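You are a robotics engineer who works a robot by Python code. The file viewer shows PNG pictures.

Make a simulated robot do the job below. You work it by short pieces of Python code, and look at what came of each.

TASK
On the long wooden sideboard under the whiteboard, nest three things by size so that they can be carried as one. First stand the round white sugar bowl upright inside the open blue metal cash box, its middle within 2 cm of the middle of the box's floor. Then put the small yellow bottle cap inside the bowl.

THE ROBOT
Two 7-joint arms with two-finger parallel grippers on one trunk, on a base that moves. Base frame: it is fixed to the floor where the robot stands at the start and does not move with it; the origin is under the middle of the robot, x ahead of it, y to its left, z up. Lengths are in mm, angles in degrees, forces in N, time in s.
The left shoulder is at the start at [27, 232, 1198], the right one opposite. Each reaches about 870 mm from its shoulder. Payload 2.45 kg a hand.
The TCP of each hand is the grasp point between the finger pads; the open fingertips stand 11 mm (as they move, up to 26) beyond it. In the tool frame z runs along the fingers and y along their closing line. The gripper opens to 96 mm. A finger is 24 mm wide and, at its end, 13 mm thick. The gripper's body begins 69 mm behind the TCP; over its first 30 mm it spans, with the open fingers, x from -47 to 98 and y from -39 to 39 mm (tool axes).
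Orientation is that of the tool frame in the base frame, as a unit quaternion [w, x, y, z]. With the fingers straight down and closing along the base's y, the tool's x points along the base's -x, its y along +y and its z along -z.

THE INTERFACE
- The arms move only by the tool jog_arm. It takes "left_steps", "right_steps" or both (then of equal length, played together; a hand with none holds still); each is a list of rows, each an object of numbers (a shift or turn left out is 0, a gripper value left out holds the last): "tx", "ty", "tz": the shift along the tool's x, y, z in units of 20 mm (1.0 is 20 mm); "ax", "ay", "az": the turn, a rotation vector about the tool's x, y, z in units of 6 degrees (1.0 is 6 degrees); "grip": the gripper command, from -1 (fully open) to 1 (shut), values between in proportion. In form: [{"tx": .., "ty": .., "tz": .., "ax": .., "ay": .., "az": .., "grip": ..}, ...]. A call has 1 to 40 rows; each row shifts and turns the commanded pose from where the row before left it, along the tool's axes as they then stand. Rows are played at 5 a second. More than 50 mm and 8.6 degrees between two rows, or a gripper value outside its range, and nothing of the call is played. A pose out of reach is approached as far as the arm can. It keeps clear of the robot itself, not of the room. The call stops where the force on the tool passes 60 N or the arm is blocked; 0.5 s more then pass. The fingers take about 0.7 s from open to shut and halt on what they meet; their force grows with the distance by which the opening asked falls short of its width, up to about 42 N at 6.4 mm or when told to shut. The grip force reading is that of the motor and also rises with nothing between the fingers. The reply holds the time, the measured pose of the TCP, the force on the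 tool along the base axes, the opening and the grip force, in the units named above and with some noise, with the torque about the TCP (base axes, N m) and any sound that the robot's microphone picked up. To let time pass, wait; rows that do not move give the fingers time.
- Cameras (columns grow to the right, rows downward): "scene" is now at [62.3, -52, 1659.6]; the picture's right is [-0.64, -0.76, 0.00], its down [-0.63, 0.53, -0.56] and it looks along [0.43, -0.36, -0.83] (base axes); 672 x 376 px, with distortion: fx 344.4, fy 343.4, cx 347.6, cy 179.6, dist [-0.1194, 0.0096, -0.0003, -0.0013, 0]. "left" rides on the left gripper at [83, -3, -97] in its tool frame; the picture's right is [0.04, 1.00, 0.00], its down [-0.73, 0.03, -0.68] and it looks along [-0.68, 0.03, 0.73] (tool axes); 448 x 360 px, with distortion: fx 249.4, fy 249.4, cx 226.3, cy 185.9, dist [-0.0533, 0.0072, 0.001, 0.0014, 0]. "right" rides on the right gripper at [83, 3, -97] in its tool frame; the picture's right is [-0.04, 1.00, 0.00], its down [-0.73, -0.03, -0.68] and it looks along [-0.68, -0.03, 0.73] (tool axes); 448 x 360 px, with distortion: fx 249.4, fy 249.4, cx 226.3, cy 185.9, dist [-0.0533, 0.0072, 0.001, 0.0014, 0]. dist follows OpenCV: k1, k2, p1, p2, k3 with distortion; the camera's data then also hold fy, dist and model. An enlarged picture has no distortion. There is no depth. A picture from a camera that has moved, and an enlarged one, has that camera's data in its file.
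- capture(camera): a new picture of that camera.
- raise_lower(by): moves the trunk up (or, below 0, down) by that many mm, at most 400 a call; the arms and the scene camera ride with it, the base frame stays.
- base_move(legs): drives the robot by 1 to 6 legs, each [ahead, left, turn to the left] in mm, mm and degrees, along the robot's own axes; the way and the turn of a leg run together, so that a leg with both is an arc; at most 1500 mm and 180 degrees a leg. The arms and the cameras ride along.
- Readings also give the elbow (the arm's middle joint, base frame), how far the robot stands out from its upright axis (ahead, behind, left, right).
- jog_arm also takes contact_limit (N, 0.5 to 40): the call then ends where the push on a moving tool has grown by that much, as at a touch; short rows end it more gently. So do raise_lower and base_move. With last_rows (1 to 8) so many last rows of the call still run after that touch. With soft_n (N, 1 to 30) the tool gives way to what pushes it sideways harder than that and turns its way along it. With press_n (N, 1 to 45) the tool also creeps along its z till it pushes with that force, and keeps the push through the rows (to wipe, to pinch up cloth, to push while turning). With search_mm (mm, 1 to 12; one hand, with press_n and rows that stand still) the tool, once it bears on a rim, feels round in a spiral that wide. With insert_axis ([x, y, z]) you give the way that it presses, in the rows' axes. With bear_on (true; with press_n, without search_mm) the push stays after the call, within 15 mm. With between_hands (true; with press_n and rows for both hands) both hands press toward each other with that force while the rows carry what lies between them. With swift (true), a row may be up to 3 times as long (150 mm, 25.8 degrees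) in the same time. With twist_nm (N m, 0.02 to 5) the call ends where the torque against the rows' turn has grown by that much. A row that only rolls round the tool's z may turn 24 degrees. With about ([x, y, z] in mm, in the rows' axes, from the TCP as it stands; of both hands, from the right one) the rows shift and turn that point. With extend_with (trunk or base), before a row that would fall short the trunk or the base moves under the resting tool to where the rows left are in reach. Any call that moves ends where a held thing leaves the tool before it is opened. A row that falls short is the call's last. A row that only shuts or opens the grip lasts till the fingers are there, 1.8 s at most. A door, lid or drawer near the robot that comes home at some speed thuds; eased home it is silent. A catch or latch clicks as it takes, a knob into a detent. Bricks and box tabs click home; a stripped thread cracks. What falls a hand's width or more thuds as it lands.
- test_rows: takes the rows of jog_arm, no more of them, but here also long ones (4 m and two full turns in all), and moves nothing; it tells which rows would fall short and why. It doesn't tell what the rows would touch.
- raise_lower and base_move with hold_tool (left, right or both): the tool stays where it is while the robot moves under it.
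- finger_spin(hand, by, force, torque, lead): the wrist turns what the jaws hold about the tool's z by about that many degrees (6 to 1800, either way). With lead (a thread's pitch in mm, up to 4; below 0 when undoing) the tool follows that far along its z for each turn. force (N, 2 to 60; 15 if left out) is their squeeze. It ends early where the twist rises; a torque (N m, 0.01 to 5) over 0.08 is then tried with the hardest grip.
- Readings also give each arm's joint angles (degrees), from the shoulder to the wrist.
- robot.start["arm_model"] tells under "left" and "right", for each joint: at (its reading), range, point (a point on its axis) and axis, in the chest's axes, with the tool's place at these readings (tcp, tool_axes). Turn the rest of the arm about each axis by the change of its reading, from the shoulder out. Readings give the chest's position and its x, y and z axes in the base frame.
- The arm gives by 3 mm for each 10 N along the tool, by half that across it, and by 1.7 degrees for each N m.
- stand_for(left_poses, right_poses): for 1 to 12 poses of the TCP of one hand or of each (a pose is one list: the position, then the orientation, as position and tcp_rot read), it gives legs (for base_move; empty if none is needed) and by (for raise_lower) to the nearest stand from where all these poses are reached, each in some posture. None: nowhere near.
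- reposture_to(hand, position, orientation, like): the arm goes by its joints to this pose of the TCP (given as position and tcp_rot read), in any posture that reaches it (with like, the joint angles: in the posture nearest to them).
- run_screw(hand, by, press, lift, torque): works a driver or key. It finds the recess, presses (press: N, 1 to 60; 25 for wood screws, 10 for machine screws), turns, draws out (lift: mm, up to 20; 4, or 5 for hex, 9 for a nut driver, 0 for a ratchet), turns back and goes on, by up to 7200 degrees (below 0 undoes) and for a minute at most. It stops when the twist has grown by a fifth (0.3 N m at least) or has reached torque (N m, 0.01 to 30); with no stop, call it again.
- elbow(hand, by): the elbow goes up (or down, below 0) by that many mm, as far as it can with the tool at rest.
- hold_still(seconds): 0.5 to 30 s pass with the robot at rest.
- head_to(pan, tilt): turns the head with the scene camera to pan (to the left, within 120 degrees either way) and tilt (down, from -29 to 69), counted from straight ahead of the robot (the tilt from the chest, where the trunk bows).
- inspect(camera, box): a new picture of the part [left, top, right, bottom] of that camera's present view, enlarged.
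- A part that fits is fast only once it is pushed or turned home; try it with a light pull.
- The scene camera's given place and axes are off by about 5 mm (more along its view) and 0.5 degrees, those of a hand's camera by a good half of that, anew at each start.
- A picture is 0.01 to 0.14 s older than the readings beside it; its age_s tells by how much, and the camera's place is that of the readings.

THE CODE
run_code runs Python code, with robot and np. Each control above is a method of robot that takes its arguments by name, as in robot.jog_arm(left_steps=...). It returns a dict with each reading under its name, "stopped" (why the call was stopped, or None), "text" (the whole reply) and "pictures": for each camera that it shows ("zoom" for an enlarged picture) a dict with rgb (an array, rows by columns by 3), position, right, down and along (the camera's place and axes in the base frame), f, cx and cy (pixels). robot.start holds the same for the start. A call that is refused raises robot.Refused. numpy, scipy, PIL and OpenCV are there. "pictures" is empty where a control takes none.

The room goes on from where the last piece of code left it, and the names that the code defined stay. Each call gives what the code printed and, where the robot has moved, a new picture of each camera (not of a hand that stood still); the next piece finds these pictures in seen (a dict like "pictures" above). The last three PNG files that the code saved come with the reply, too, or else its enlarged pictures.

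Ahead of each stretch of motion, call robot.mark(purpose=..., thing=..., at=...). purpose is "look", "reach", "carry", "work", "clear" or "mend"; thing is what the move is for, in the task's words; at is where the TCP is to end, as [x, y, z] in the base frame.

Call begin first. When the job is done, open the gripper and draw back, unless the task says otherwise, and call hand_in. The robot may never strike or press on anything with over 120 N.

Request:
begin()

```text
The code runs in /workdir/runs/start0.
t: 0.0
left_position: [452.4, -26.9, 1124.2]
left_tcp_rot: [-0.001, 0.0, 1.0, 0.001]
left_ft_force: [0.1, -0.1, 0.1]
left_moment: [0.03, -0.01, -0.01]
left_grip_width: 96.1
left_grasp_force: 0.1
left_joint angles: [105.0, 12.5, -83.9, 89.8, -77.2, 98.7, -101.0]
left_elbow: [359.2, 277.7, 1277.8]
right_position: [322.4, -437.9, 1128.0]
right_tcp_rot: [-0.001, 0.0, 1.0, 0.0]
right_ft_force: [0.5, 0.7, 0.2]
right_moment: [0.01, -0.03, -0.02]
right_grip_width: 95.8
right_grasp_force: 0.0
right_joint angles: [49.2, 86.9, -20.1, 120.4, -77.5, 114.4, -145.2]
right_elbow: [67.6, -575.7, 1200.6]
trunk travel left (down, up): [-366.0, 201.0]
robot x, y, heading: [-0.9, -0.7, -0.0]
stands out: [499.0, 275.0, 336.0, 647.0]
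chest position: [10.3, -2.7, 1196.7]
chest axes: [[0.9994, 0.0001, -0.0359], [0.0, 1.0, 0.0029], [0.0359, -0.0029, 0.9994]]
head pan, tilt: [-40.1, 55.8]
at 0 s; pictures: scene, right, left
```

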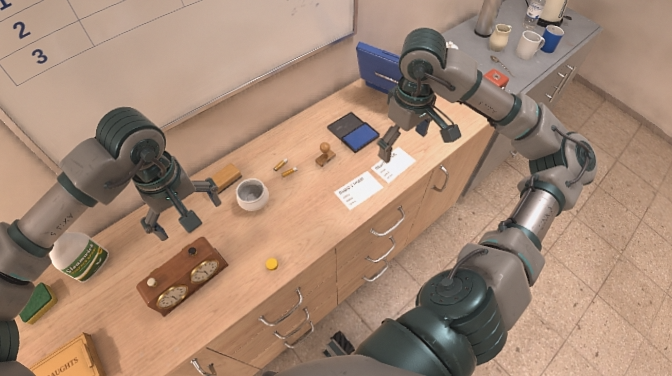

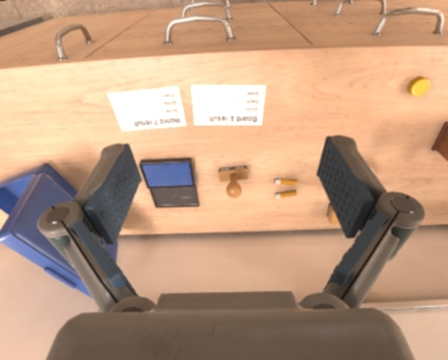

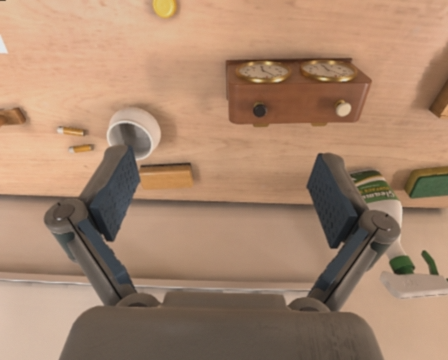

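```python
import numpy as np, cv2
from PIL import Image
print(robot.start.keys())
for k,v in robot.start['pictures'].items():
    print(k,{a:(b if a!='rgb' else b.shape) for a,b in v.items()})
print(robot.start['arm_model'])
r1=robot.inspect(camera='scene',box=[200,150,312,234])
r2=robot.inspect(camera='scene',box=[330,20,490,170])
r3=robot.inspect(camera='right',box=[0,140,150,310])
for r in (r1,r2,r3):
    print(r['text']); print({a:(b if a!='rgb' else b.shape) for a,b in r['pictures']['zoom'].items()})
```

```text
dict_keys(['stopped', 'text', 't', 'left_position', 'left_tcp_rot', 'left_ft_force', 'left_moment', 'left_grip_width', 'left_grasp_force', 'left_joint angles', 'left_elbow', 'right_position', 'right_tcp_rot', 'right_ft_force', 'right_moment', 'right_grip_width', 'right_grasp_force', 'right_joint angles', 'right_elbow', 'trunk travel left (down, up)', 'robot x, y, heading', 'stands out', 'chest position', 'chest axes', 'head pan, tilt', 'pictures', 'arm_model'])
scene {'position': array([  62.3,  -52. , 1659.6]), 'right': array([-0.6447, -0.7644,  0.    ]), 'down': array([-0.6341,  0.5348, -0.5585]), 'along': array([ 0.4269, -0.3601, -0.8295]), 'f': 344.4, 'cx': 347.6, 'cy': 179.6, 'fy': 343.4, 'dist': array([-0.1194,  0.0096, -0.0003, -0.0013,  0.    ]), 'model': 'radial', 'age_s': 0.031, 'rgb': (376, 672, 3)}
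right {'position': array([ 240.9, -435.4, 1224.3]), 'right': array([ 0.0391,  0.9992, -0.0013]), 'down': array([ 0.734 , -0.0278,  0.6786]), 'along': array([ 0.678 , -0.0276, -0.7346]), 'f': 249.4, 'cx': 226.3, 'cy': 185.9, 'fy': 249.4, 'dist': array([-0.0533,  0.0072,  0.001 ,  0.0014,  0.    ]), 'model': 'radial', 'age_s': 0.046, 'rgb': (360, 448, 3)}
left {'position': array([ 368.9,  -31.6, 1222. ]), 'right': array([-3.980e-02,  9.992e-01,  2.000e-04]), 'down': array([0.7349, 0.0291, 0.6775]), 'along': array([ 0.677 ,  0.0271, -0.7355]), 'f': 249.4, 'cx': 226.3, 'cy': 185.9, 'fy': 249.4, 'dist': array([-0.0533,  0.0072,  0.001 ,  0.0014,  0.    ]), 'model': 'radial', 'age_s': 0.032, 'rgb': (360, 448, 3)}
{'left': {'at': [104.98, 12.49, -83.91, 89.78, -77.19, 98.67, -101.05], 'range': [[-66.0, 170.0], [-23.0, 147.0], [-147.0, 147.0], [2.0, 144.0], [-164.0, 164.0], [-115.0, 115.0], [-172.0, 172.0]], 'point': [[16.0, 164.8, 0.7], [16.0, 235.8, 0.5], [113.0, 258.2, 26.7], [344.8, 280.7, 92.9], [392.1, 189.2, 117.1], [431.6, -19.7, 152.1], [433.7, -20.0, 97.1]], 'axis': [[-0.0001, -1.0, 0.0029], [-0.2618, 0.0028, 0.9651], [-0.9423, -0.2169, -0.255], [0.2824, -0.1063, -0.9534], [-0.1833, 0.9695, -0.1624], [0.9808, 0.1916, 0.0367], [-0.0383, 0.0047, 0.9993]], 'slides': [False, False, False, False, False, False, False], 'tcp': [439.5, -20.7, -54.4], 'tool_axes': [[-0.9993, 0.0, -0.0383], [0.0002, 1.0, -0.0047], [0.0383, -0.0047, -0.9993]]}, 'right': {'at': [49.18, 86.87, -20.07, 120.37, -77.54, 114.42, -145.16], 'range': [[-66.0, 170.0], [-23.0, 147.0], [-147.0, 147.0], [2.0, 144.0], [-164.0, 164.0], [-115.0, 115.0], [-172.0, 172.0]], 'point': [[15.9, -158.0, 1.6], [15.9, -229.0, 1.8], [20.2, -331.8, -1.5], [56.6, -571.1, 5.5], [145.2, -544.0, 56.7], [302.7, -431.5, 151.2], [304.8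, -431.8, 96.3]], 'axis': [[-0.0001, -1.0, 0.0029], [-0.6512, -0.0021, -0.7589], [0.0413, -0.9986, -0.0327], [-0.4883, -0.0487, 0.8713], [0.7311, 0.5222, 0.439], [-0.5706, 0.8208, -0.0263], [0.0384, -0.0053, -0.9992]], 'slides': [False, False, False, False, False, False, False], 'tcp': [310.7, -432.6, -55.2], 'tool_axes': [[-0.9993, 0.0001, -0.0384], [0.0003, 1.0, -0.0053], [0.0384, -0.0053, -0.9992]]}}
4.38 times; it has an f, cx and cy of its own
{'position': array([  62.3,  -52. , 1659.6]), 'right': array([-0.6447, -0.7644,  0.    ]), 'down': array([-0.6341,  0.5348, -0.5585]), 'along': array([ 0.4269, -0.3601, -0.8295]), 'f': 1507.1, 'cx': 744.6, 'cy': 132.8, 'age_s': 0.031, 'rgb': (378, 672, 3)}
2.38 times; it has an f, cx and cy of its own
{'position': array([  62.3,  -52. , 1659.6]), 'right': array([-0.6447, -0.7644,  0.    ]), 'down': array([-0.6341,  0.5348, -0.5585]), 'along': array([ 0.4269, -0.3601, -0.8295]), 'f': 818.5, 'cx': 178.9, 'cy': 400.4, 'age_s': 0.031, 'rgb': (378, 672, 3)}
2.00 times; it has an f, cx and cy of its own
{'position': array([ 240.9, -435.4, 1224.3]), 'right': array([ 0.0391,  0.9992, -0.0013]), 'down': array([ 0.734 , -0.0278,  0.6786]), 'along': array([ 0.678 , -0.0276, -0.7346]), 'f': 497.9, 'cx': 499.7, 'cy': 96.6, 'age_s': 0.046, 'rgb': (358, 448, 3)}
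at 0 s; pictures: 002_zoom.png, 003_zoom.png, 004_zoom.png
```

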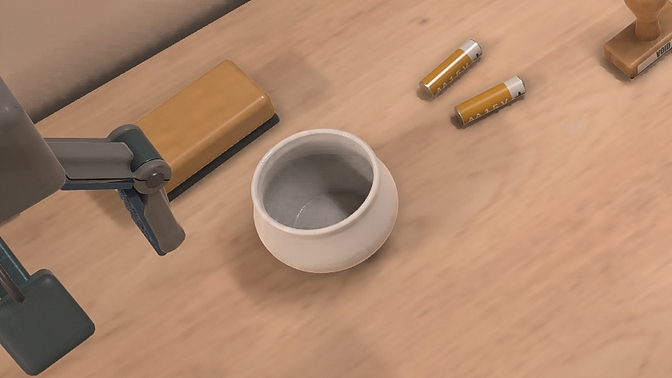

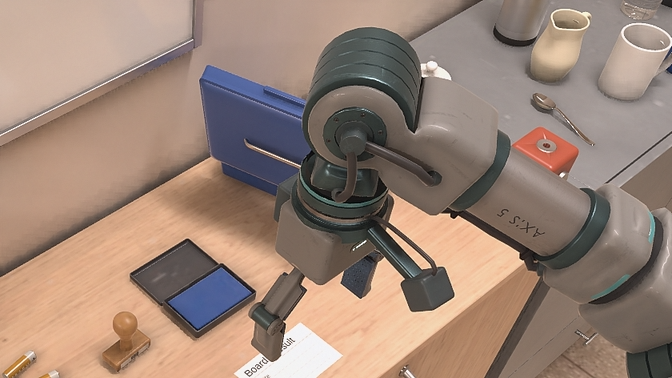

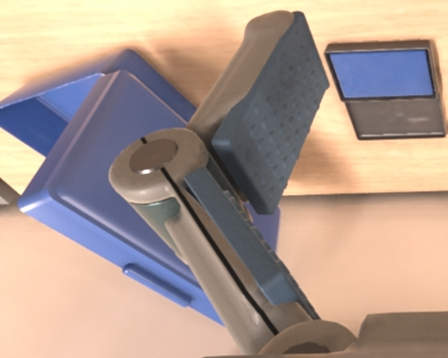

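```python
def ray(p,u,v):
    f=p['f']; fy=p.get('fy',f)
    if 'dist' in p and p['dist'] is not None:
        K=np.array([[f,0,p['cx']],[0,fy,p['cy']],[0,0,1]])
        x,y=cv2.undistortPoints(np.array([[[u,v]]],float),K,np.array(p['dist']),None,None,None)[0,0] if False else cv2.undistortPointsIter(np.array([[[u,v]]],float),K,np.array(p['dist']),None,None,(3,100,1e-9))[0,0]
    else:
        x=(u-p['cx'])/f; y=(v-p['cy'])/fy
    d=x*np.array(p['right'])+y*np.array(p['down'])+np.array(p['along'])
    return np.array(p['position'],float), d/np.linalg.norm(d)
def onz(p,u,v,z):
    o,d=ray(p,u,v); return o+d*(z-o[2])/d[2]
def tri(*obs):
    A=np.zeros((3,3)); b=np.zeros(3); rs=[ray(*o) for o in obs]
    for o,d in rs:
        M=np.eye(3)-np.outer(d,d); A+=M; b+=M@o
    X=np.linalg.solve(A,b)
    return X,[round(float(np.linalg.norm(np.cross(X-o,d))),1) for o,d in rs]
def proj(p,X):
    X=np.atleast_2d(np.array(X,float))-np.array(p['position'])
    c=np.stack([X@np.array(p['right']),X@np.array(p['down']),X@np.array(p['along'])],1)
    f=p['f']; fy=p.get('fy',f)
    K=np.array([[f,0,p['cx']],[0,fy,p['cy']],[0,0,1]])
    d=np.array(p['dist']) if 'dist' in p and p['dist'] is not None else np.zeros(5)
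    return cv2.projectPoints(c,np.zeros(3),np.zeros(3),K,d)[0][:,0]
np.set_printoptions(precision=1,suppress=True)
S=robot.start['pictures']['scene'];R=robot.start['pictures']['right'];L=robot.start['pictures']['left']
print('cap',tri((S,272,263),(R,420,86),(L,164,6)))
print('cap',tri((S,272,263),(R,420,86)))
zb_s=r1['pictures']['zoom']; zx_s=r2['pictures']['zoom']; zx_r=r3['pictures']['zoom']
zb_l=robot.inspect(camera='left',box=[90,95,180,170])['pictures']['zoom']
zc_s=robot.inspect(camera='scene',box=[242,243,302,283])['pictures']['zoom']
zc_r=robot.inspect(camera='right',box=[390,62,448,110])['pictures']['zoom']
```

```text
cap (array([ 415.2, -110.1,  810.7]), [11.9, 10.0, 5.4])
cap (array([ 419.2, -104.3,  801.2]), [10.0, 10.0])
at 0 s; pictures: 005_zoom.png, 006_zoom.png, 007_zoom.png
```

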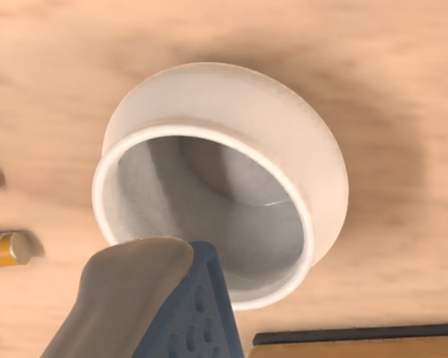

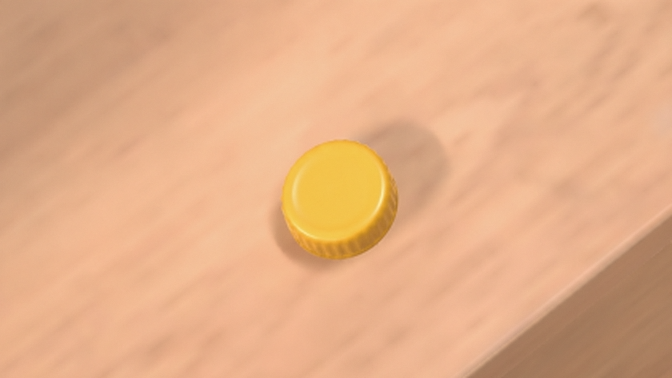

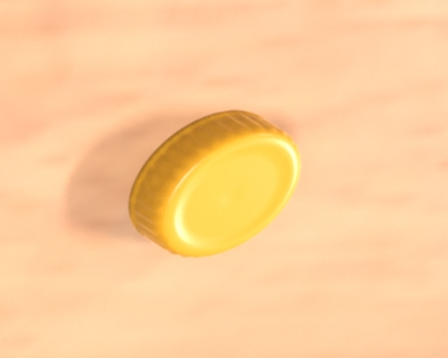

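```python
za_s=robot.inspect(camera='scene',box=[262,105,432,215])['pictures']['zoom']
za_r=robot.inspect(camera='right',box=[100,65,310,220])['pictures']['zoom']
za_l=robot.inspect(camera='left',box=[0,0,220,200])['pictures']['zoom']
def save(p,name,s=1.0):
    im=Image.fromarray(np.asarray(p['rgb'] if isinstance(p,dict) else p).astype(np.uint8))
    if s!=1: im=im.resize((int(im.width*s),int(im.height*s)),Image.BICUBIC)
    im.save(name)
save(za_s,'a.png',2);save(za_r,'b.png',2);save(za_l,'c.png',2)
```

```text
at 0 s; pictures: a.png, b.png, c.png
```

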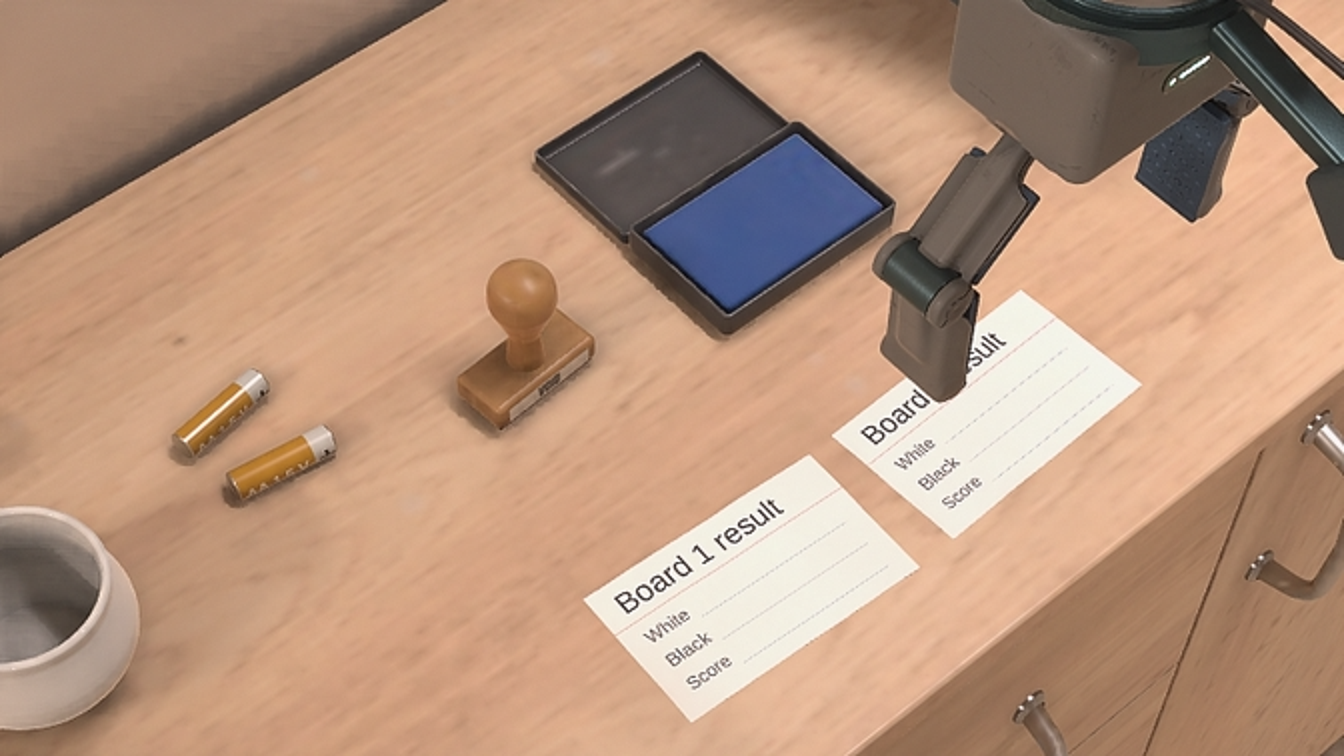

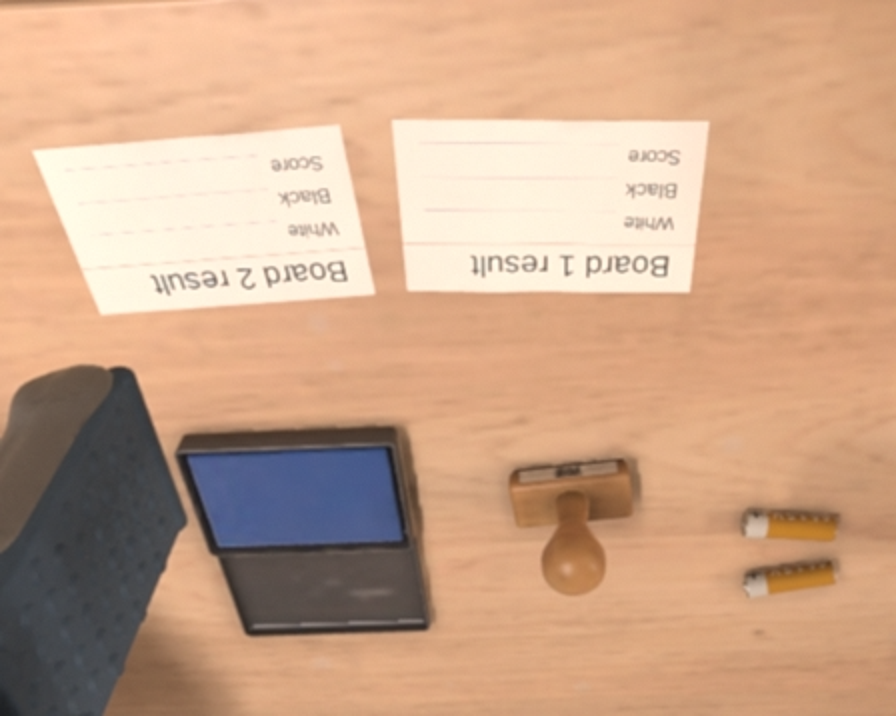

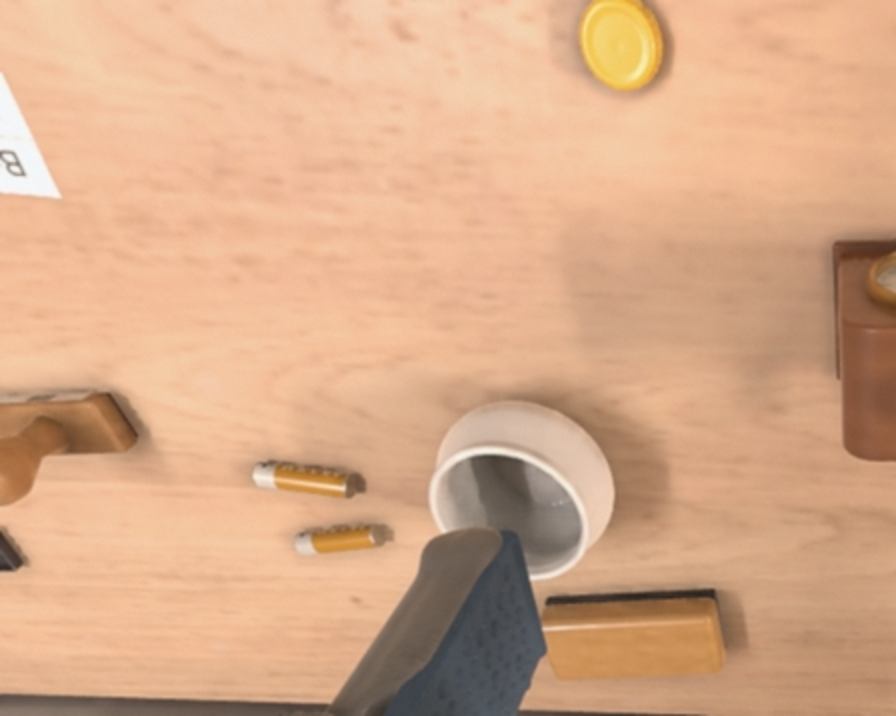

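```python
from scipy.optimize import least_squares
from scipy.spatial.transform import Rotation as Rot
def h(u,v): return ((u+0.5)/2-0.5,(v+0.5)/2-0.5)
obs={ 
 'c1A':[('s',za_s,*h(584,599)),('r',za_r,*h(690,292)),('l',za_l,*h(61,197))],
 'c1B':[('s',za_s,*h(809,455)),('r',za_r,*h(408,291))],
 'c1C':[('s',za_s,*h(919,568)),('r',za_r,*h(392,120))],
 'c1D':[('s',za_s,*h(692,722)),('r',za_r,*h(709,121))],
 'c2A':[('s',za_s,*h(832,435)),('r',za_r,*h(375,294))],
 'c2B':[('s',za_s,*h(1022,290)),('r',za_r,*h(102,315))],
 'c2C':[('s',za_s,*h(1141,384)),('r',za_r,*h(33,151))],
 'c2D':[('s',za_s,*h(953,538)),('r',za_r,*h(340,125))],
 'knot':[('s',za_s,*h(179,341)),('r',za_r,*h(759,633)),('l',za_l,*h(358,601))],
 'ball':[('s',za_s,*h(522,293)),('r',za_r,*h(574,563))],
 'cap':[('s',zc_s,335,191),('r',zc_r,234,194),('l',za_l,*h(619,43))],
}
flat=[k for k in obs if k[0]=='c' and k!='cap']+['knot']
def corr(p,c):
    q=dict(p); M=np.stack([p['right'],p['down'],p['along']],1)
    M2=M@Rot.from_rotvec(np.radians(c[3:])).as_matrix()
    q['position']=np.array(p['position'])+M@c[:3]; q['right'],q['down'],q['along']=M2.T
    return q
def ba(obs,flat):
    names=list(obs)
    X0=np.array([tri(*[o[1:] for o in obs[n]])[0] for n in names])
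    sig={'s':np.array([4,4,7,.4,.4,.4]),'r':np.array([2.5,2.5,4,.25,.25,.25]),'l':np.array([2.5,2.5,4,.25,.25,.25])}
    def res(x):
        C={'s':x[:6],'r':x[6:12],'l':x[12:18]}; zt=x[18]; X=x[19:].reshape(-1,3); r=[]
        for k in C: r+=list(C[k]/sig[k])
        for n,P in zip(names,X):
            for c,p,u,v in obs[n]:
                r+=list((proj(corr(p,C[c]),P)[0]-[u,v])/max(0.7,p['f']/1000))
            if n in flat: r.append((P[2]-zt)/0.3)
        return np.array(r)
    s=least_squares(res,np.r_[np.zeros(18),800,X0.ravel()])
    cov=np.linalg.inv(s.jac.T@s.jac)
    C={'s':s.x[:6],'r':s.x[6:12],'l':s.x[12:18]}
    with np.printoptions(precision=2): print(C,'zt',s.x[18],np.sqrt(cov[18,18]),'cost',s.cost)
    P=dict(zip(names,s.x[19:].reshape(-1,3)))
    for n in P: print(n,P[n])
    return C,s.x[18],P
C,zt,P=ba(obs,flat)
print(np.linalg.norm(P['c1A']-P['c1B']),np.linalg.norm(P['c1C']-P['c1B']),np.linalg.norm(P['c2A']-P['c2B']),np.linalg.norm(P['c2C']-P['c2B']))
save(zb_s,'a.png',2); save(zb_l,'b.png',2)
```

```text
{'s': array([ 4.02,  0.48,  0.59, -0.08,  0.86, -0.09]), 'r': array([ 0.26,  0.79,  4.58, -0.14, -0.06,  0.22]), 'l': array([ 0.97,  0.15, -2.93, -0.05,  0.1 , -0.15])} zt 800.6421956314279 5.044239333185543 cost 6.465972262676182
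c1A [ 481.3 -378.6  800.7]
c1B [ 475.7 -505.3  800.6]
c1C [ 399.7 -501.7  800.6]
c1D [ 405.6 -375.   800.6]
c2A [ 476.7 -520.5  800.6]
c2B [ 481.7 -647.2  800.6]
c2C [ 406.  -650.2  800.6]
c2D [ 400.9 -523.1  800.6]
knot [ 711.9 -324.4  800.6]
ball [ 590.7 -434.6  861.5]
cap [ 412.  -114.8  812.9]
126.82606178587632 76.02431173004098 126.80333014203998 75.81941644845107
at 0 s; pictures: a.png, b.png
```

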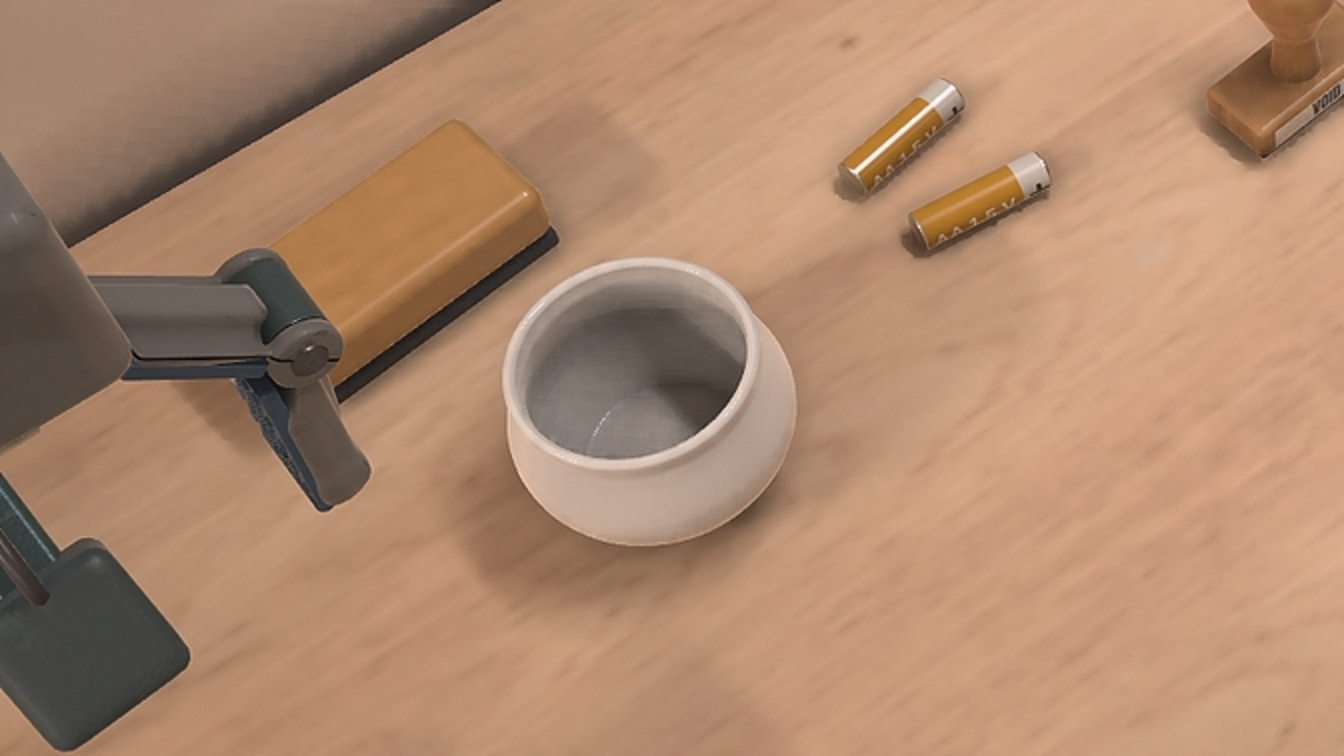

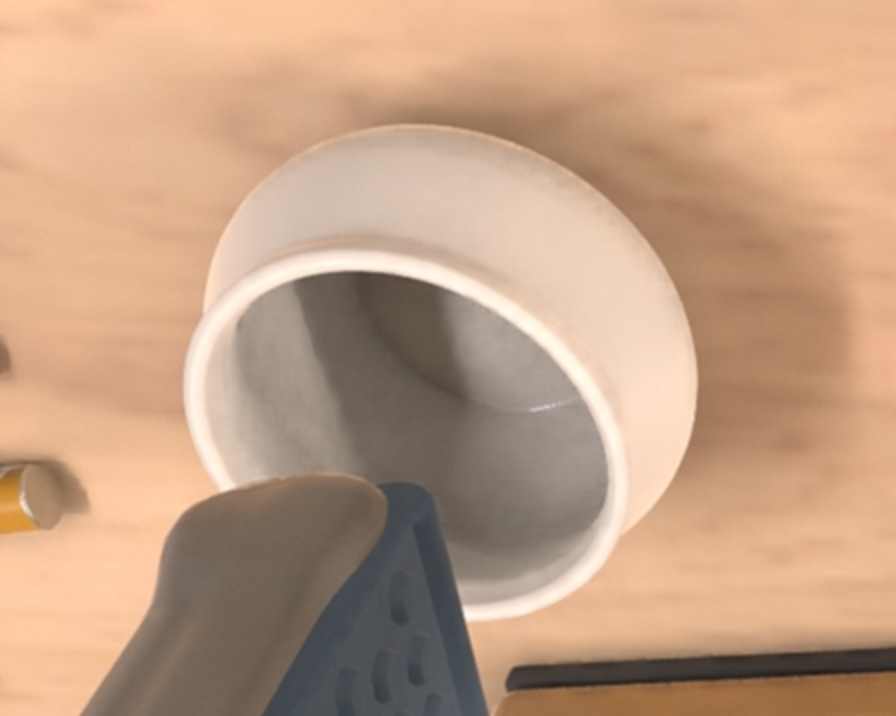

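```python
bs=corr(zb_s,C['s']); bl=corr(zb_l,C['l'])
rim_s=[(503,378),(520,322),(570,275),(650,257),(715,272),(750,310),(762,360),(745,412),(690,456),(620,472),(550,455),(513,415)]
rim_l=[(184,385),(203,315),(260,266),(350,247),(450,268),(550,329),(605,400),(629,480),(618,545),(570,596),(490,619),(195,450),(218,489)]
in_s=[(520,380),(537,425),(610,459),(690,438),(735,392),(747,350),(725,295),(655,268),(580,283),(535,325)]
in_l=[(206,385),(228,320),(290,281),(360,271),(450,290),(540,347),(595,420),(609,480),(590,555),(540,594),(485,603),(232,475)]
def fitc(sets,x0):
    def res(x):
        return np.array([np.linalg.norm(onz(p,*h(u,v),x[2])[:2]-x[:2])-x[3] for p,pts in sets for u,v in pts])
    s=least_squares(res,x0); return s.x,np.abs(s.fun).max()
print('rim',fitc([(bs,rim_s),(bl,rim_l)],[600,-190,860,38]))
print('inner',fitc([(bs,in_s),(bl,in_l)],[600,-190,860,38]))
bel_s=[(520,480),(570,528),(640,546),(720,525),(775,475),(797,410),(785,355)]
bel_l=[(215,250),(260,183),(330,140),(420,124),(520,145),(600,193),(670,280),(697,380),(675,480)]
cen=fitc([(bs,rim_s),(bl,rim_l)],[600,-190,860,38])[0]
for z in range(805,865,5):
    print(z,np.array([np.linalg.norm(onz(bs,*h(u,v),z)[:2]-cen[:2]) for u,v in bel_s]),np.array([np.linalg.norm(onz(bl,*h(u,v),z)[:2]-cen[:2]) for u,v in bel_l]))
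zx_s=robot.inspect(camera='scene',box=[340,30,460,110])['pictures']['zoom']
save(zx_s,'a.png',2); save(zx_r,'b.png',2)
```

```text
rim (array([ 600.7, -183.6,  866.3,   39.2]), np.float64(2.1084187474965503))
inner (array([ 601.2, -183.6,  866.3,   35. ]), np.float64(1.4663906375864286))
805 [49.5 39.1 32.4 30.  33.6 41.9 50.9] [55.2 46.1 38.5 33.  29.9 30.1 34.2 42.5 54.7]
810 [48.3 39.7 34.8 33.  35.5 41.8 49.2] [52.9 45.1 38.9 34.9 32.8 32.9 35.8 42.3 52.7]
815 [47.3 40.6 37.3 36.  37.5 41.9 47.8] [50.9 44.4 39.6 36.9 35.7 35.8 37.5 42.3 50.9]
820 [46.5 41.8 39.9 39.1 39.6 42.3 46.5] [49.  43.9 40.6 39.1 38.6 38.6 39.5 42.6 49.2]
825 [46.  43.1 42.6 42.1 41.9 42.9 45.5] [47.4 43.7 41.7 41.4 41.5 41.5 41.6 43.1 47.9]
830 [45.7 44.6 45.3 45.2 44.3 43.8 44.7] [46.  43.7 43.1 43.8 44.5 44.4 43.8 43.9 46.7]
835 [45.6 46.3 48.1 48.3 46.7 44.8 44.1] [44.9 44.1 44.7 46.3 47.4 47.4 46.1 44.9 45.8]
840 [45.8 48.1 50.9 51.3 49.3 46.1 43.9] [44.  44.7 46.5 48.9 50.3 50.3 48.5 46.2 45.2]
845 [46.3 50.1 53.8 54.4 51.9 47.6 43.8] [43.5 45.5 48.4 51.5 53.3 53.2 51.  47.6 44.9]
850 [46.9 52.2 56.6 57.5 54.6 49.2 44.1] [43.2 46.6 50.4 54.2 56.2 56.2 53.5 49.2 44.9]
855 [47.8 54.5 59.5 60.5 57.3 51.  44.6] [43.3 47.9 52.6 56.9 59.2 59.1 56.2 51.  45.2]
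860 [49.  56.8 62.4 63.6 60.1 53.  45.3] [43.7 49.5 54.9 59.6 62.1 62.1 58.8 53.  45.8]
at 0 s; pictures: a.png, b.png
```

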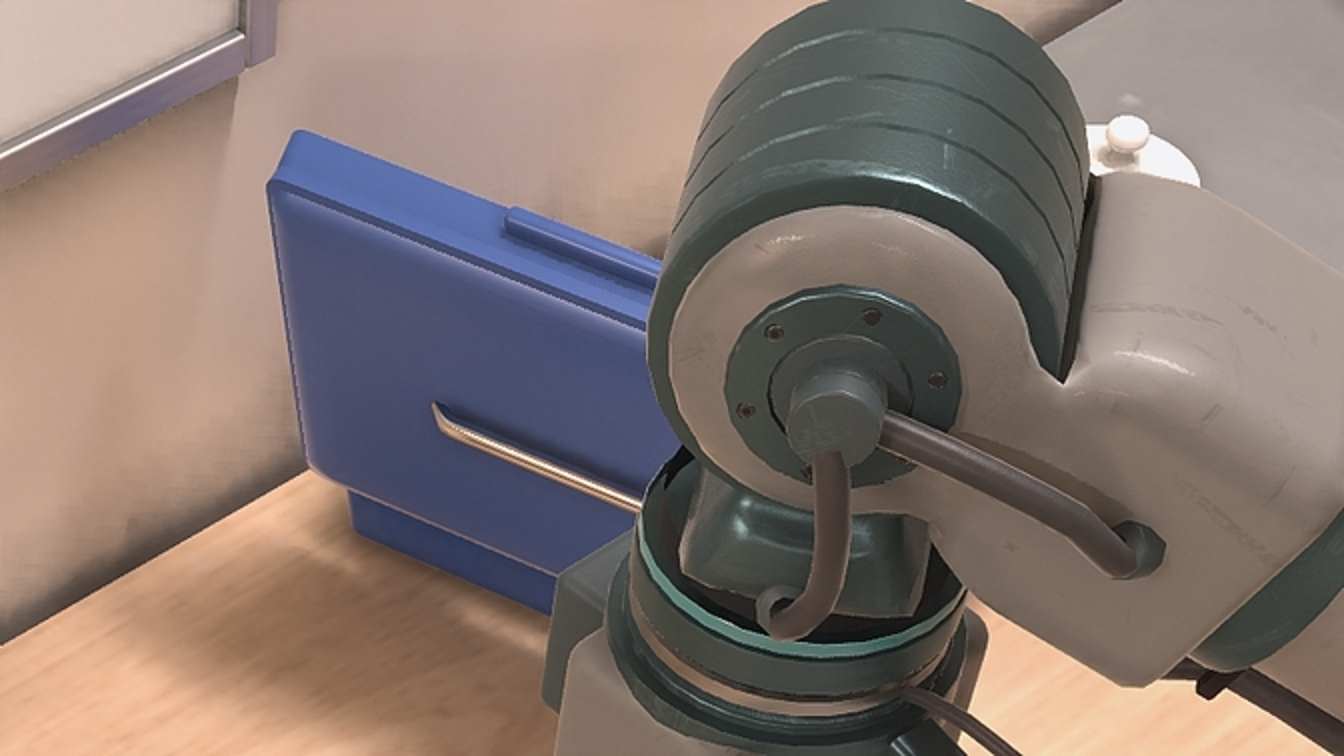

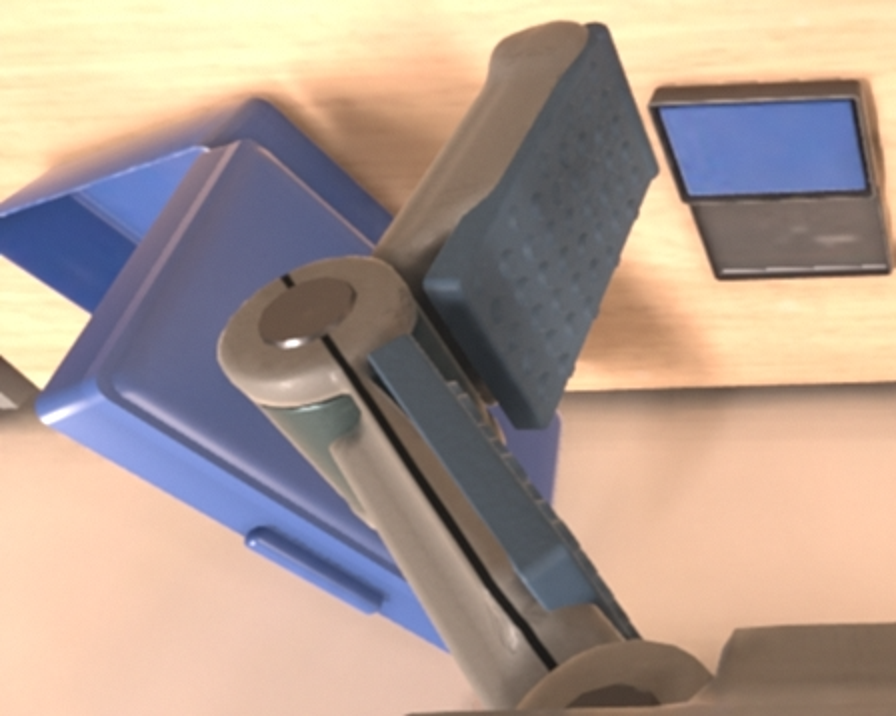

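```python
xs=corr(zx_s,C['s']); xr=corr(zx_r,C['r'])
b1=onz(xr,*h(257,98),zt); b2=onz(xs,*h(353,531),zt)
print('base corners hinge side',b1,b2,np.linalg.norm(b2-b1), np.degrees(np.arctan2(*(b2-b1)[[1,0]])))
print('base edge',onz(xr,*h(390,215),zt),onz(xs,*h(550,614),zt), onz(xr,*h(100,158),zt),onz(xr,*h(50,178),zt))
print('lid top far corner',tri((xs,*h(272,183)),(xr,*h(540,650))))
print('tab far end',tri((xs,*h(508,215)),(xr,*h(378,605))))
print('lid lower far corner',tri((xs,*h(309,467)),(xr,*h(560,415))))
for z in (860,870,880,890): print(z,onz(xr,*h(205,149),z),onz(xr,*h(0,215),z),onz(xr,*h(0,252),z),onz(xr,*h(90,312),z))
for z in (1000,1020,1040,1060): print(z,onz(xr,*h(40,412),z),onz(xr,*h(100,392),z),onz(xs,*h(298,130),z),onz(xs,*h(270,185),z))
Sc=corr(S,C['s']);Rc=corr(R,C['r']);Lc=corr(L,C['l'])
print('edges',onz(Rc,10,67,zt),onz(Rc,440,45,zt),onz(Rc,150,234,zt),onz(Rc,330,229,zt),onz(Sc,489,122,zt))
zz=robot.inspect(camera='scene',box=[420,0,640,170])['pictures']['zoom']
save(zz,'a.png',2); save(S,'b.png',2)
```

```text
base corners hinge side [ 548.9 -841.5  800.6] [ 769.6 -766.8  800.6] 232.98957401425506 18.699824012655892
base edge [ 636.5 -810.8  800.6] [ 680.5 -795.2  800.6] [ 586.1 -952.   800.6] [ 599.5 -990.2  800.6]
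lid top far corner (array([ 748.5, -691.8, 1008.9]), [1.4, 1.4])
tab far end (array([ 674.5, -735.1, 1018.1]), [0.3, 0.3])
lid lower far corner (array([ 767.4, -737.6,  851.5]), [0.7, 0.7])
860 [ 534.6 -825.6  860. ] [ 572.7 -954.5  860. ] [ 598.9 -974.   860. ] [ 647.7 -958.9  860. ]
870 [ 526.6 -814.8  870. ] [ 563.7 -940.1  870. ] [ 589.1 -959.1  870. ] [ 636.6 -944.4  870. ]
880 [ 518.6 -804.   880. ] [ 554.6 -925.7  880. ] [ 579.3 -944.2  880. ] [ 625.4 -929.9  880. ]
890 [ 510.5 -793.2  890. ] [ 545.5 -911.4  890. ] [ 569.5 -929.3  890. ] [ 614.3 -915.5  890. ]
1000 [ 547.5 -813.8 1000. ] [ 536.1 -782.7 1000. ] [ 776.3 -730.5 1000. ] [ 758.3 -701.2 1000. ]
1020 [ 520.2 -779.6 1020. ] [ 509.8 -751.3 1020. ] [ 754.5 -710.  1020. ] [ 737.1 -681.6 1020. ]
1040 [ 492.8 -745.5 1040. ] [ 483.5 -719.9 1040. ] [ 732.8 -689.5 1040. ] [ 715.9 -662.  1040. ]
1060 [ 465.5 -711.3 1060. ] [ 457.1 -688.6 1060. ] [ 711. -669. 1060.] [ 694.7 -642.4 1060. ]
edges [ 350.5 -798.6  800.6] [ 348.5 -106.1  800.6] [ 810.9 -675.4  800.6] [ 809.9 -171.7  800.6] [ 356.1 -977.   800.6]
at 0 s; pictures: a.png, b.png
```

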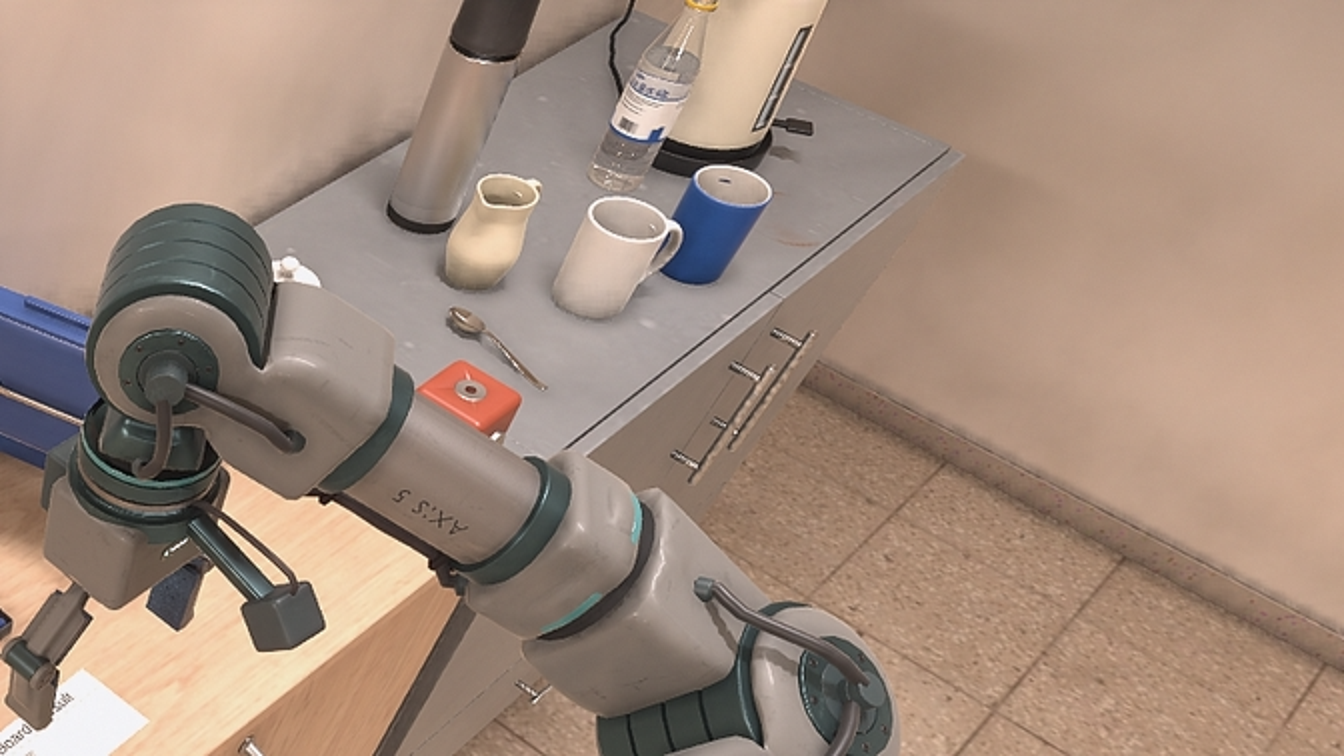

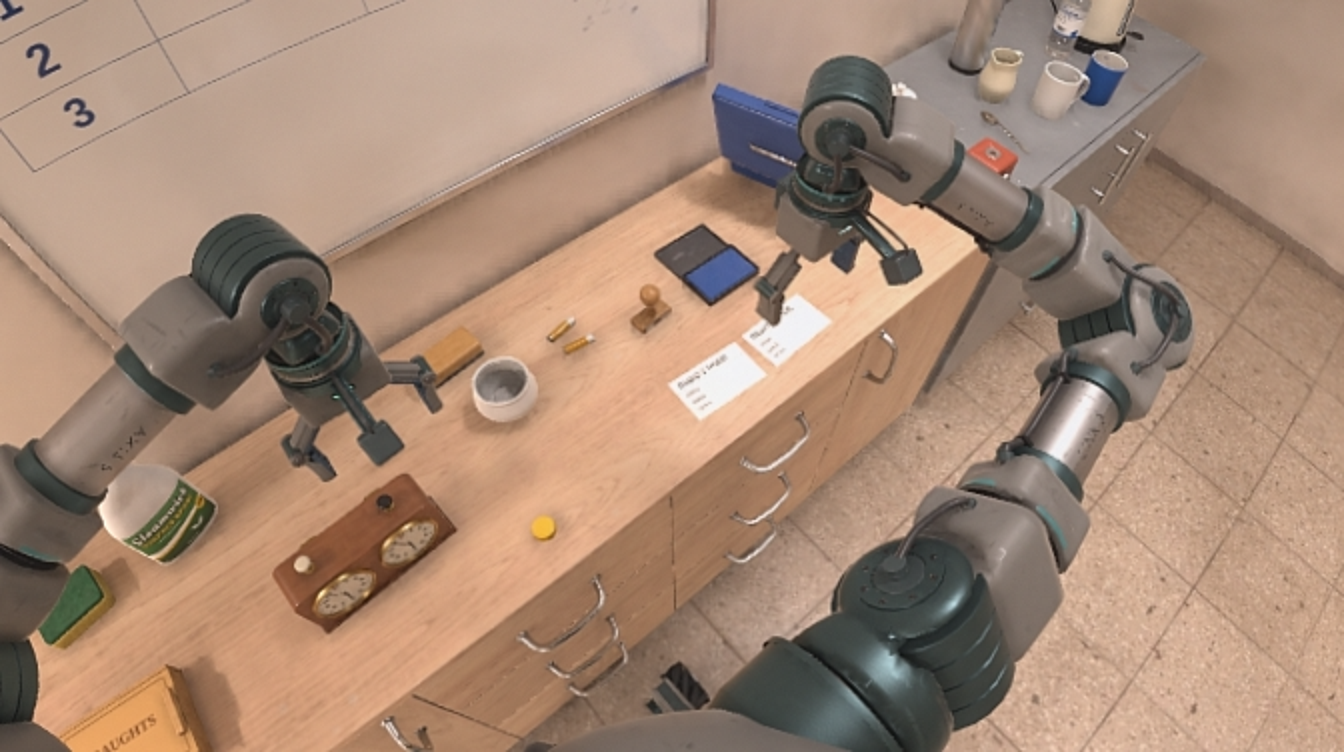

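```python
print('wall/floor',onz(Sc,580,84,0),onz(Sc,670,142,0),'wheel',onz(Sc,338,333,100),onz(Sc,352,345,100),'cab',onz(Sc,462,197,0),onz(Sc,601,28,800),onz(Sc,601,28,750))
def q_of(head,tilt=0):
    # tool x heading (deg), fingers down; tilt about tool y
    a=np.radians(head); x=np.array([np.cos(a),np.sin(a),0]); z=np.array([0,0,-1.]); y=np.cross(z,x)
    return Rot.from_matrix(np.stack([x,y,z],1))*Rot.from_rotvec([0,np.radians(tilt),0])
def wxyz(r):
    q=r.as_quat(); return [float(q[3]),float(q[0]),float(q[1]),float(q[2])]
def rot_of(q): return Rot.from_quat([q[1],q[2],q[3],q[0]])
def pose(p,head,tilt=0): return [float(a) for a in p]+wxyz(q_of(head,tilt))
tests={
 'R box':dict(right_poses=[pose([685,-880,835],165),pose([685,-880,950],165)]),
 'R all':dict(right_poses=[pose([685,-880,835],165),pose([685,-880,950],165),pose([601,-184,835],180),pose([412,-115,820],180)]),
 'both box':dict(right_poses=[pose([685,-880,835],165),pose([685,-880,950],165)],left_poses=[pose([685,-880,845],200),pose([685,-880,950],200)]),
 'L box':dict(left_poses=[pose([685,-880,845],200),pose([685,-880,950],200)]),
 'pick':dict(right_poses=[pose([601,-184,835],180)],left_poses=[pose([412,-115,820],180)]),
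 'pick2':dict(left_poses=[pose([601,-184,835],200)],right_poses=[pose([412,-115,820],180)]),
}
for k,a in tests.items():
    try:
        r=robot.stand_for(**a); print(k,r if r is None else r.get('text',r))
    except Exception as e: print(k,e)
zf=robot.inspect(camera='left',box=[290,140,430,320])['pictures']['zoom']
save(zf,'a.png',2)
zg=robot.inspect(camera='scene',box=[80,100,240,250])['pictures']['zoom']
save(zg,'b.png',2)
```

```text
wall/floor [  399.1 -2807.1     0. ] [ -395.  -2849.5     0. ] wheel [ 265.5 -205.1  100. ] [ 189.4 -218.4  100. ] cab [  378.8 -1219.      0. ] [  366.8 -2037.3   800. ] [  384.7 -2152.7   750. ]
R box legs: [[0.0, -675.0, 0.0], [0.0, 0.0, 30.0]]
by: -100.0
R all legs: [[75.0, -600.0, 0.0], [0.0, 0.0, 90.0]]
by: 0.0
both box legs: None
by: None
L box legs: [[75.0, -525.0, 0.0], [0.0, 0.0, -90.0]]
by: 0.0
pick legs: [[75.0, 0.0, 0.0]]
by: 0.0
pick2 legs: [[75.0, -150.0, 0.0]]
by: -200.0
at 0 s; pictures: scene, a.png, b.png
```

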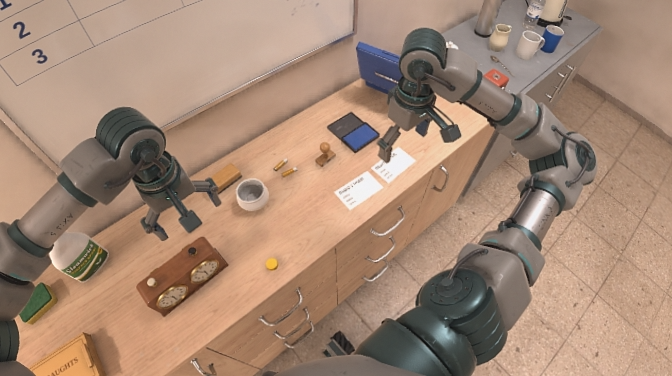

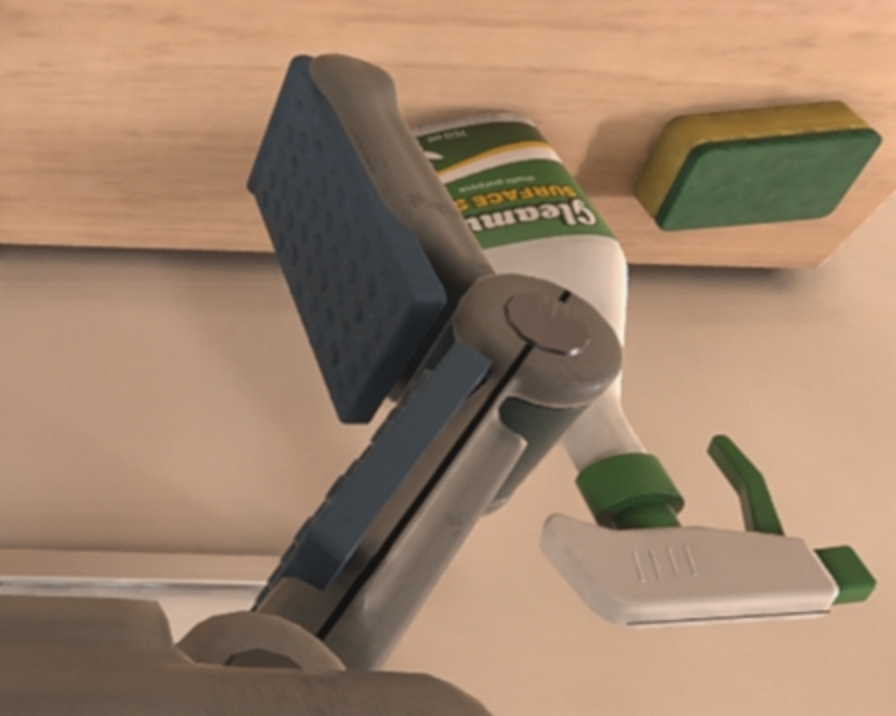

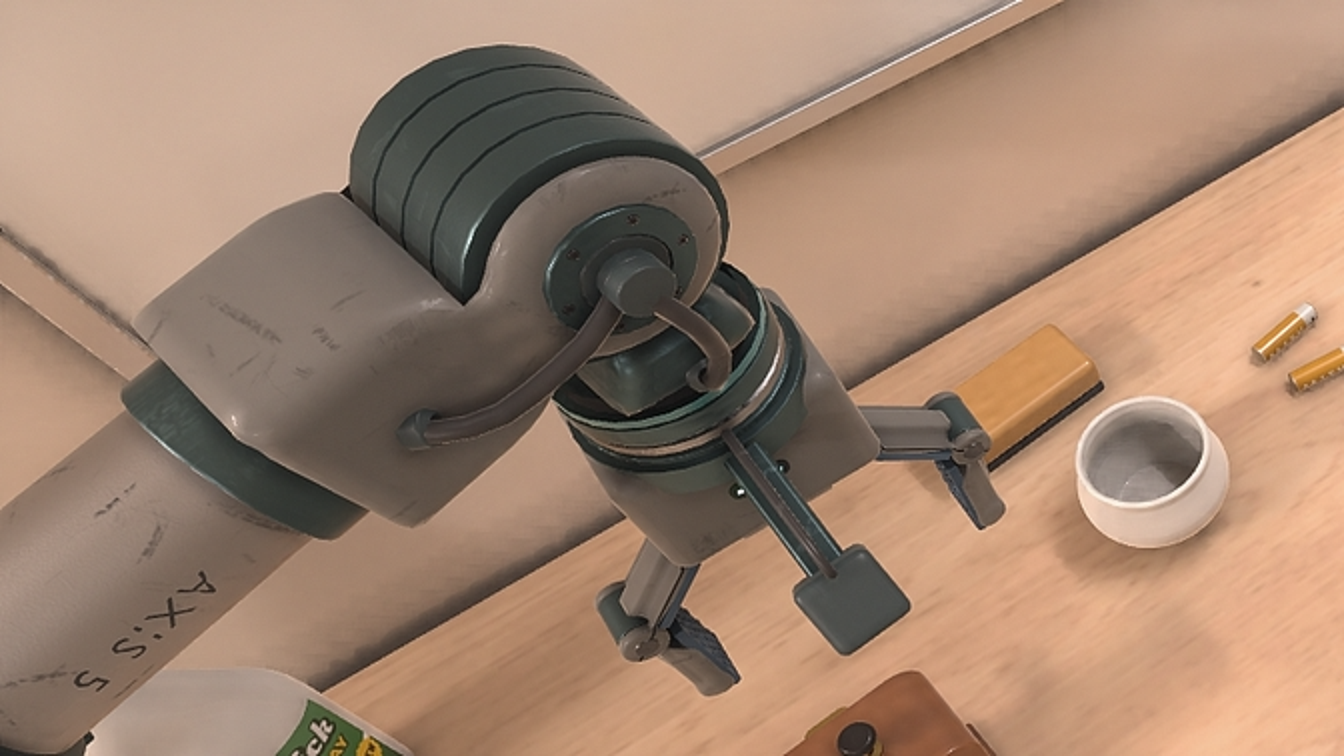

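```python
AM=robot.start['arm_model']
st=dict(robot.start)
def upd(r):
    for k,v in r.items():
        if k not in('pictures',): st[k]=v
    return r
def cur(hand): return np.array(st[hand+'_position'],float),rot_of(st[hand+'_tcp_rot'])
def fk(hand,q,cp=None,ca=None):
    m=AM[hand]; cp=np.array(st['chest position'] if cp is None else cp); ca=np.array(st['chest axes'] if ca is None else ca).T
    Rm=np.eye(3); t=np.zeros(3); pts=[]
    for i in range(7):
        p=np.array(m['point'][i]); a=np.array(m['axis'][i]); pts.append(Rm@p+t)
        Ri=Rot.from_rotvec(a/np.linalg.norm(a)*np.radians(q[i]-m['at'][i])).as_matrix()
        t=t+Rm@(p-Ri@p); Rm=Rm@Ri
    tcp=Rm@np.array(m['tcp'])+t; T=Rm@np.array(m['tool_axes']).T
    return ca@tcp+cp, ca@T, np.array(pts)@ca.T+cp
def rows_from(p0,r0,poses,grips=None):
    rows=[]
    for i,(p,r) in enumerate(poses):
        d=r0.inv().apply(np.array(p,float)-p0)/20; a=np.degrees((r0.inv()*r).as_rotvec())/6
        row=dict(tx=float(d[0]),ty=float(d[1]),tz=float(d[2]),ax=float(a[0]),ay=float(a[1]),az=float(a[2]))
        if grips is not None and grips[i] is not None: row['grip']=float(grips[i])
        rows.append(row); p0=np.array(p,float); r0=r
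    return rows
def gw(w): return 1-2*w/96.
def tst(hand,poses):
    r=robot.test_rows(**{hand+'_steps':rows_from(*cur(hand),poses)}); return r['text']
print(tst('right',[([601,-184,950],q_of(180)),([601,-184,835],q_of(180))]))
print(tst('right',[([601,-184,950],q_of(160)),([601,-184,835],q_of(160))]))
print(tst('left',[([412,-115,950],q_of(180)),([412,-115,830],q_of(180))]))
for x in (640,660,685):
  for t in (0,10,-10):
    print(x,t,q_of(165,t).apply([0,0,1]).round(2).tolist(),tst('right',[([x,-232,930],q_of(165,t)),([x,-232,835],q_of(165,t))]))
# finger shape in tool frame
p0,r0=cur('left'); fl=corr(zf,C['l'])
def ontool(p,u,v,p0,r0,x=12):
    o,d=ray(p,u,v); o=r0.inv().apply(o-p0); d=r0.inv().apply(d); return o+d*(x-o[0])/d[0]
for n,(u,v),x in [('padtip',(295,58),12),('padtip far',(247,187),-12),('tip outer',(390,78),12),('padend',(415,305),12),('padend far',(340,420),-12),('knuckle c',(548,322),14),('knuckle out',(622,355),12),('fing out',(490,270),12),('base',(275,668),12)]:
    print(n,ontool(fl,*h(u,v),p0,r0,x),ontool(zf,*h(u,v),p0,r0,x))
```

```text
every row is in reach
every row is in reach
every row is in reach
640 0 [0.0, 0.0, -1.0] every row is in reach
640 10 [-0.17, 0.04, -0.98] right hand would fall short: row 2 (row 2: the arm is stretched; short by 12.0 mm and 0.0 degrees; the last pose is in reach with the trunk moved by -50.0 mm; with extend_with the robot looks for a place from which the rows are in reach)
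640 -10 [0.17, -0.04, -0.98] every row is in reach
660 0 [0.0, 0.0, -1.0] every row is in reach
660 10 [-0.17, 0.04, -0.98] right hand would fall short: row 1, 2 (row 1: the arm is stretched; short by 9.0 mm and 0.0 degrees; the last pose is in reach with the trunk moved by -100.0 mm; with extend_with the robot looks for a place from which the rows are in reach)
660 -10 [0.17, -0.04, -0.98] every row is in reach
685 0 [0.0, 0.0, -1.0] right hand would fall short: row 2 (row 2: the arm is stretched; short by 60.0 mm and 0.0 degrees; the last pose is in reach with the trunk moved by -50.0 mm; with extend_with the robot looks for a place from which the rows are in reach)
685 10 [-0.17, 0.04, -0.98] right hand would fall short: row 1, 2 (row 1: the arm is stretched; short by 36.0 mm and 1.0 degrees; the last pose is in reach with the trunk moved by -200.0 mm; with extend_with the robot looks for a place from which the rows are in reach)
685 -10 [0.17, -0.04, -0.98] every row is in reach
padtip [12.  47.6  7. ] [12.  45.1  6.4]
padtip far [-12.   47.3   6.8] [-12.   45.1   7. ]
tip outer [12.  59.4  3.1] [12.  56.6  2.6]
padend [ 12.   48.2 -36.5] [ 12.   45.7 -36. ]
padend far [-12.   48.9 -34.5] [-12.   46.7 -33.6]
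knuckle c [ 14.   59.5 -39.9] [ 14.   56.6 -39.4]
knuckle out [ 12.   66.9 -42.2] [ 12.   63.8 -41.6]
fing out [ 12.   58.3 -31.3] [ 12.   55.5 -30.9]
base [ 12.   24.4 -72.4] [ 12.   22.5 -70.8]
at 0 s; pictures: scene
```

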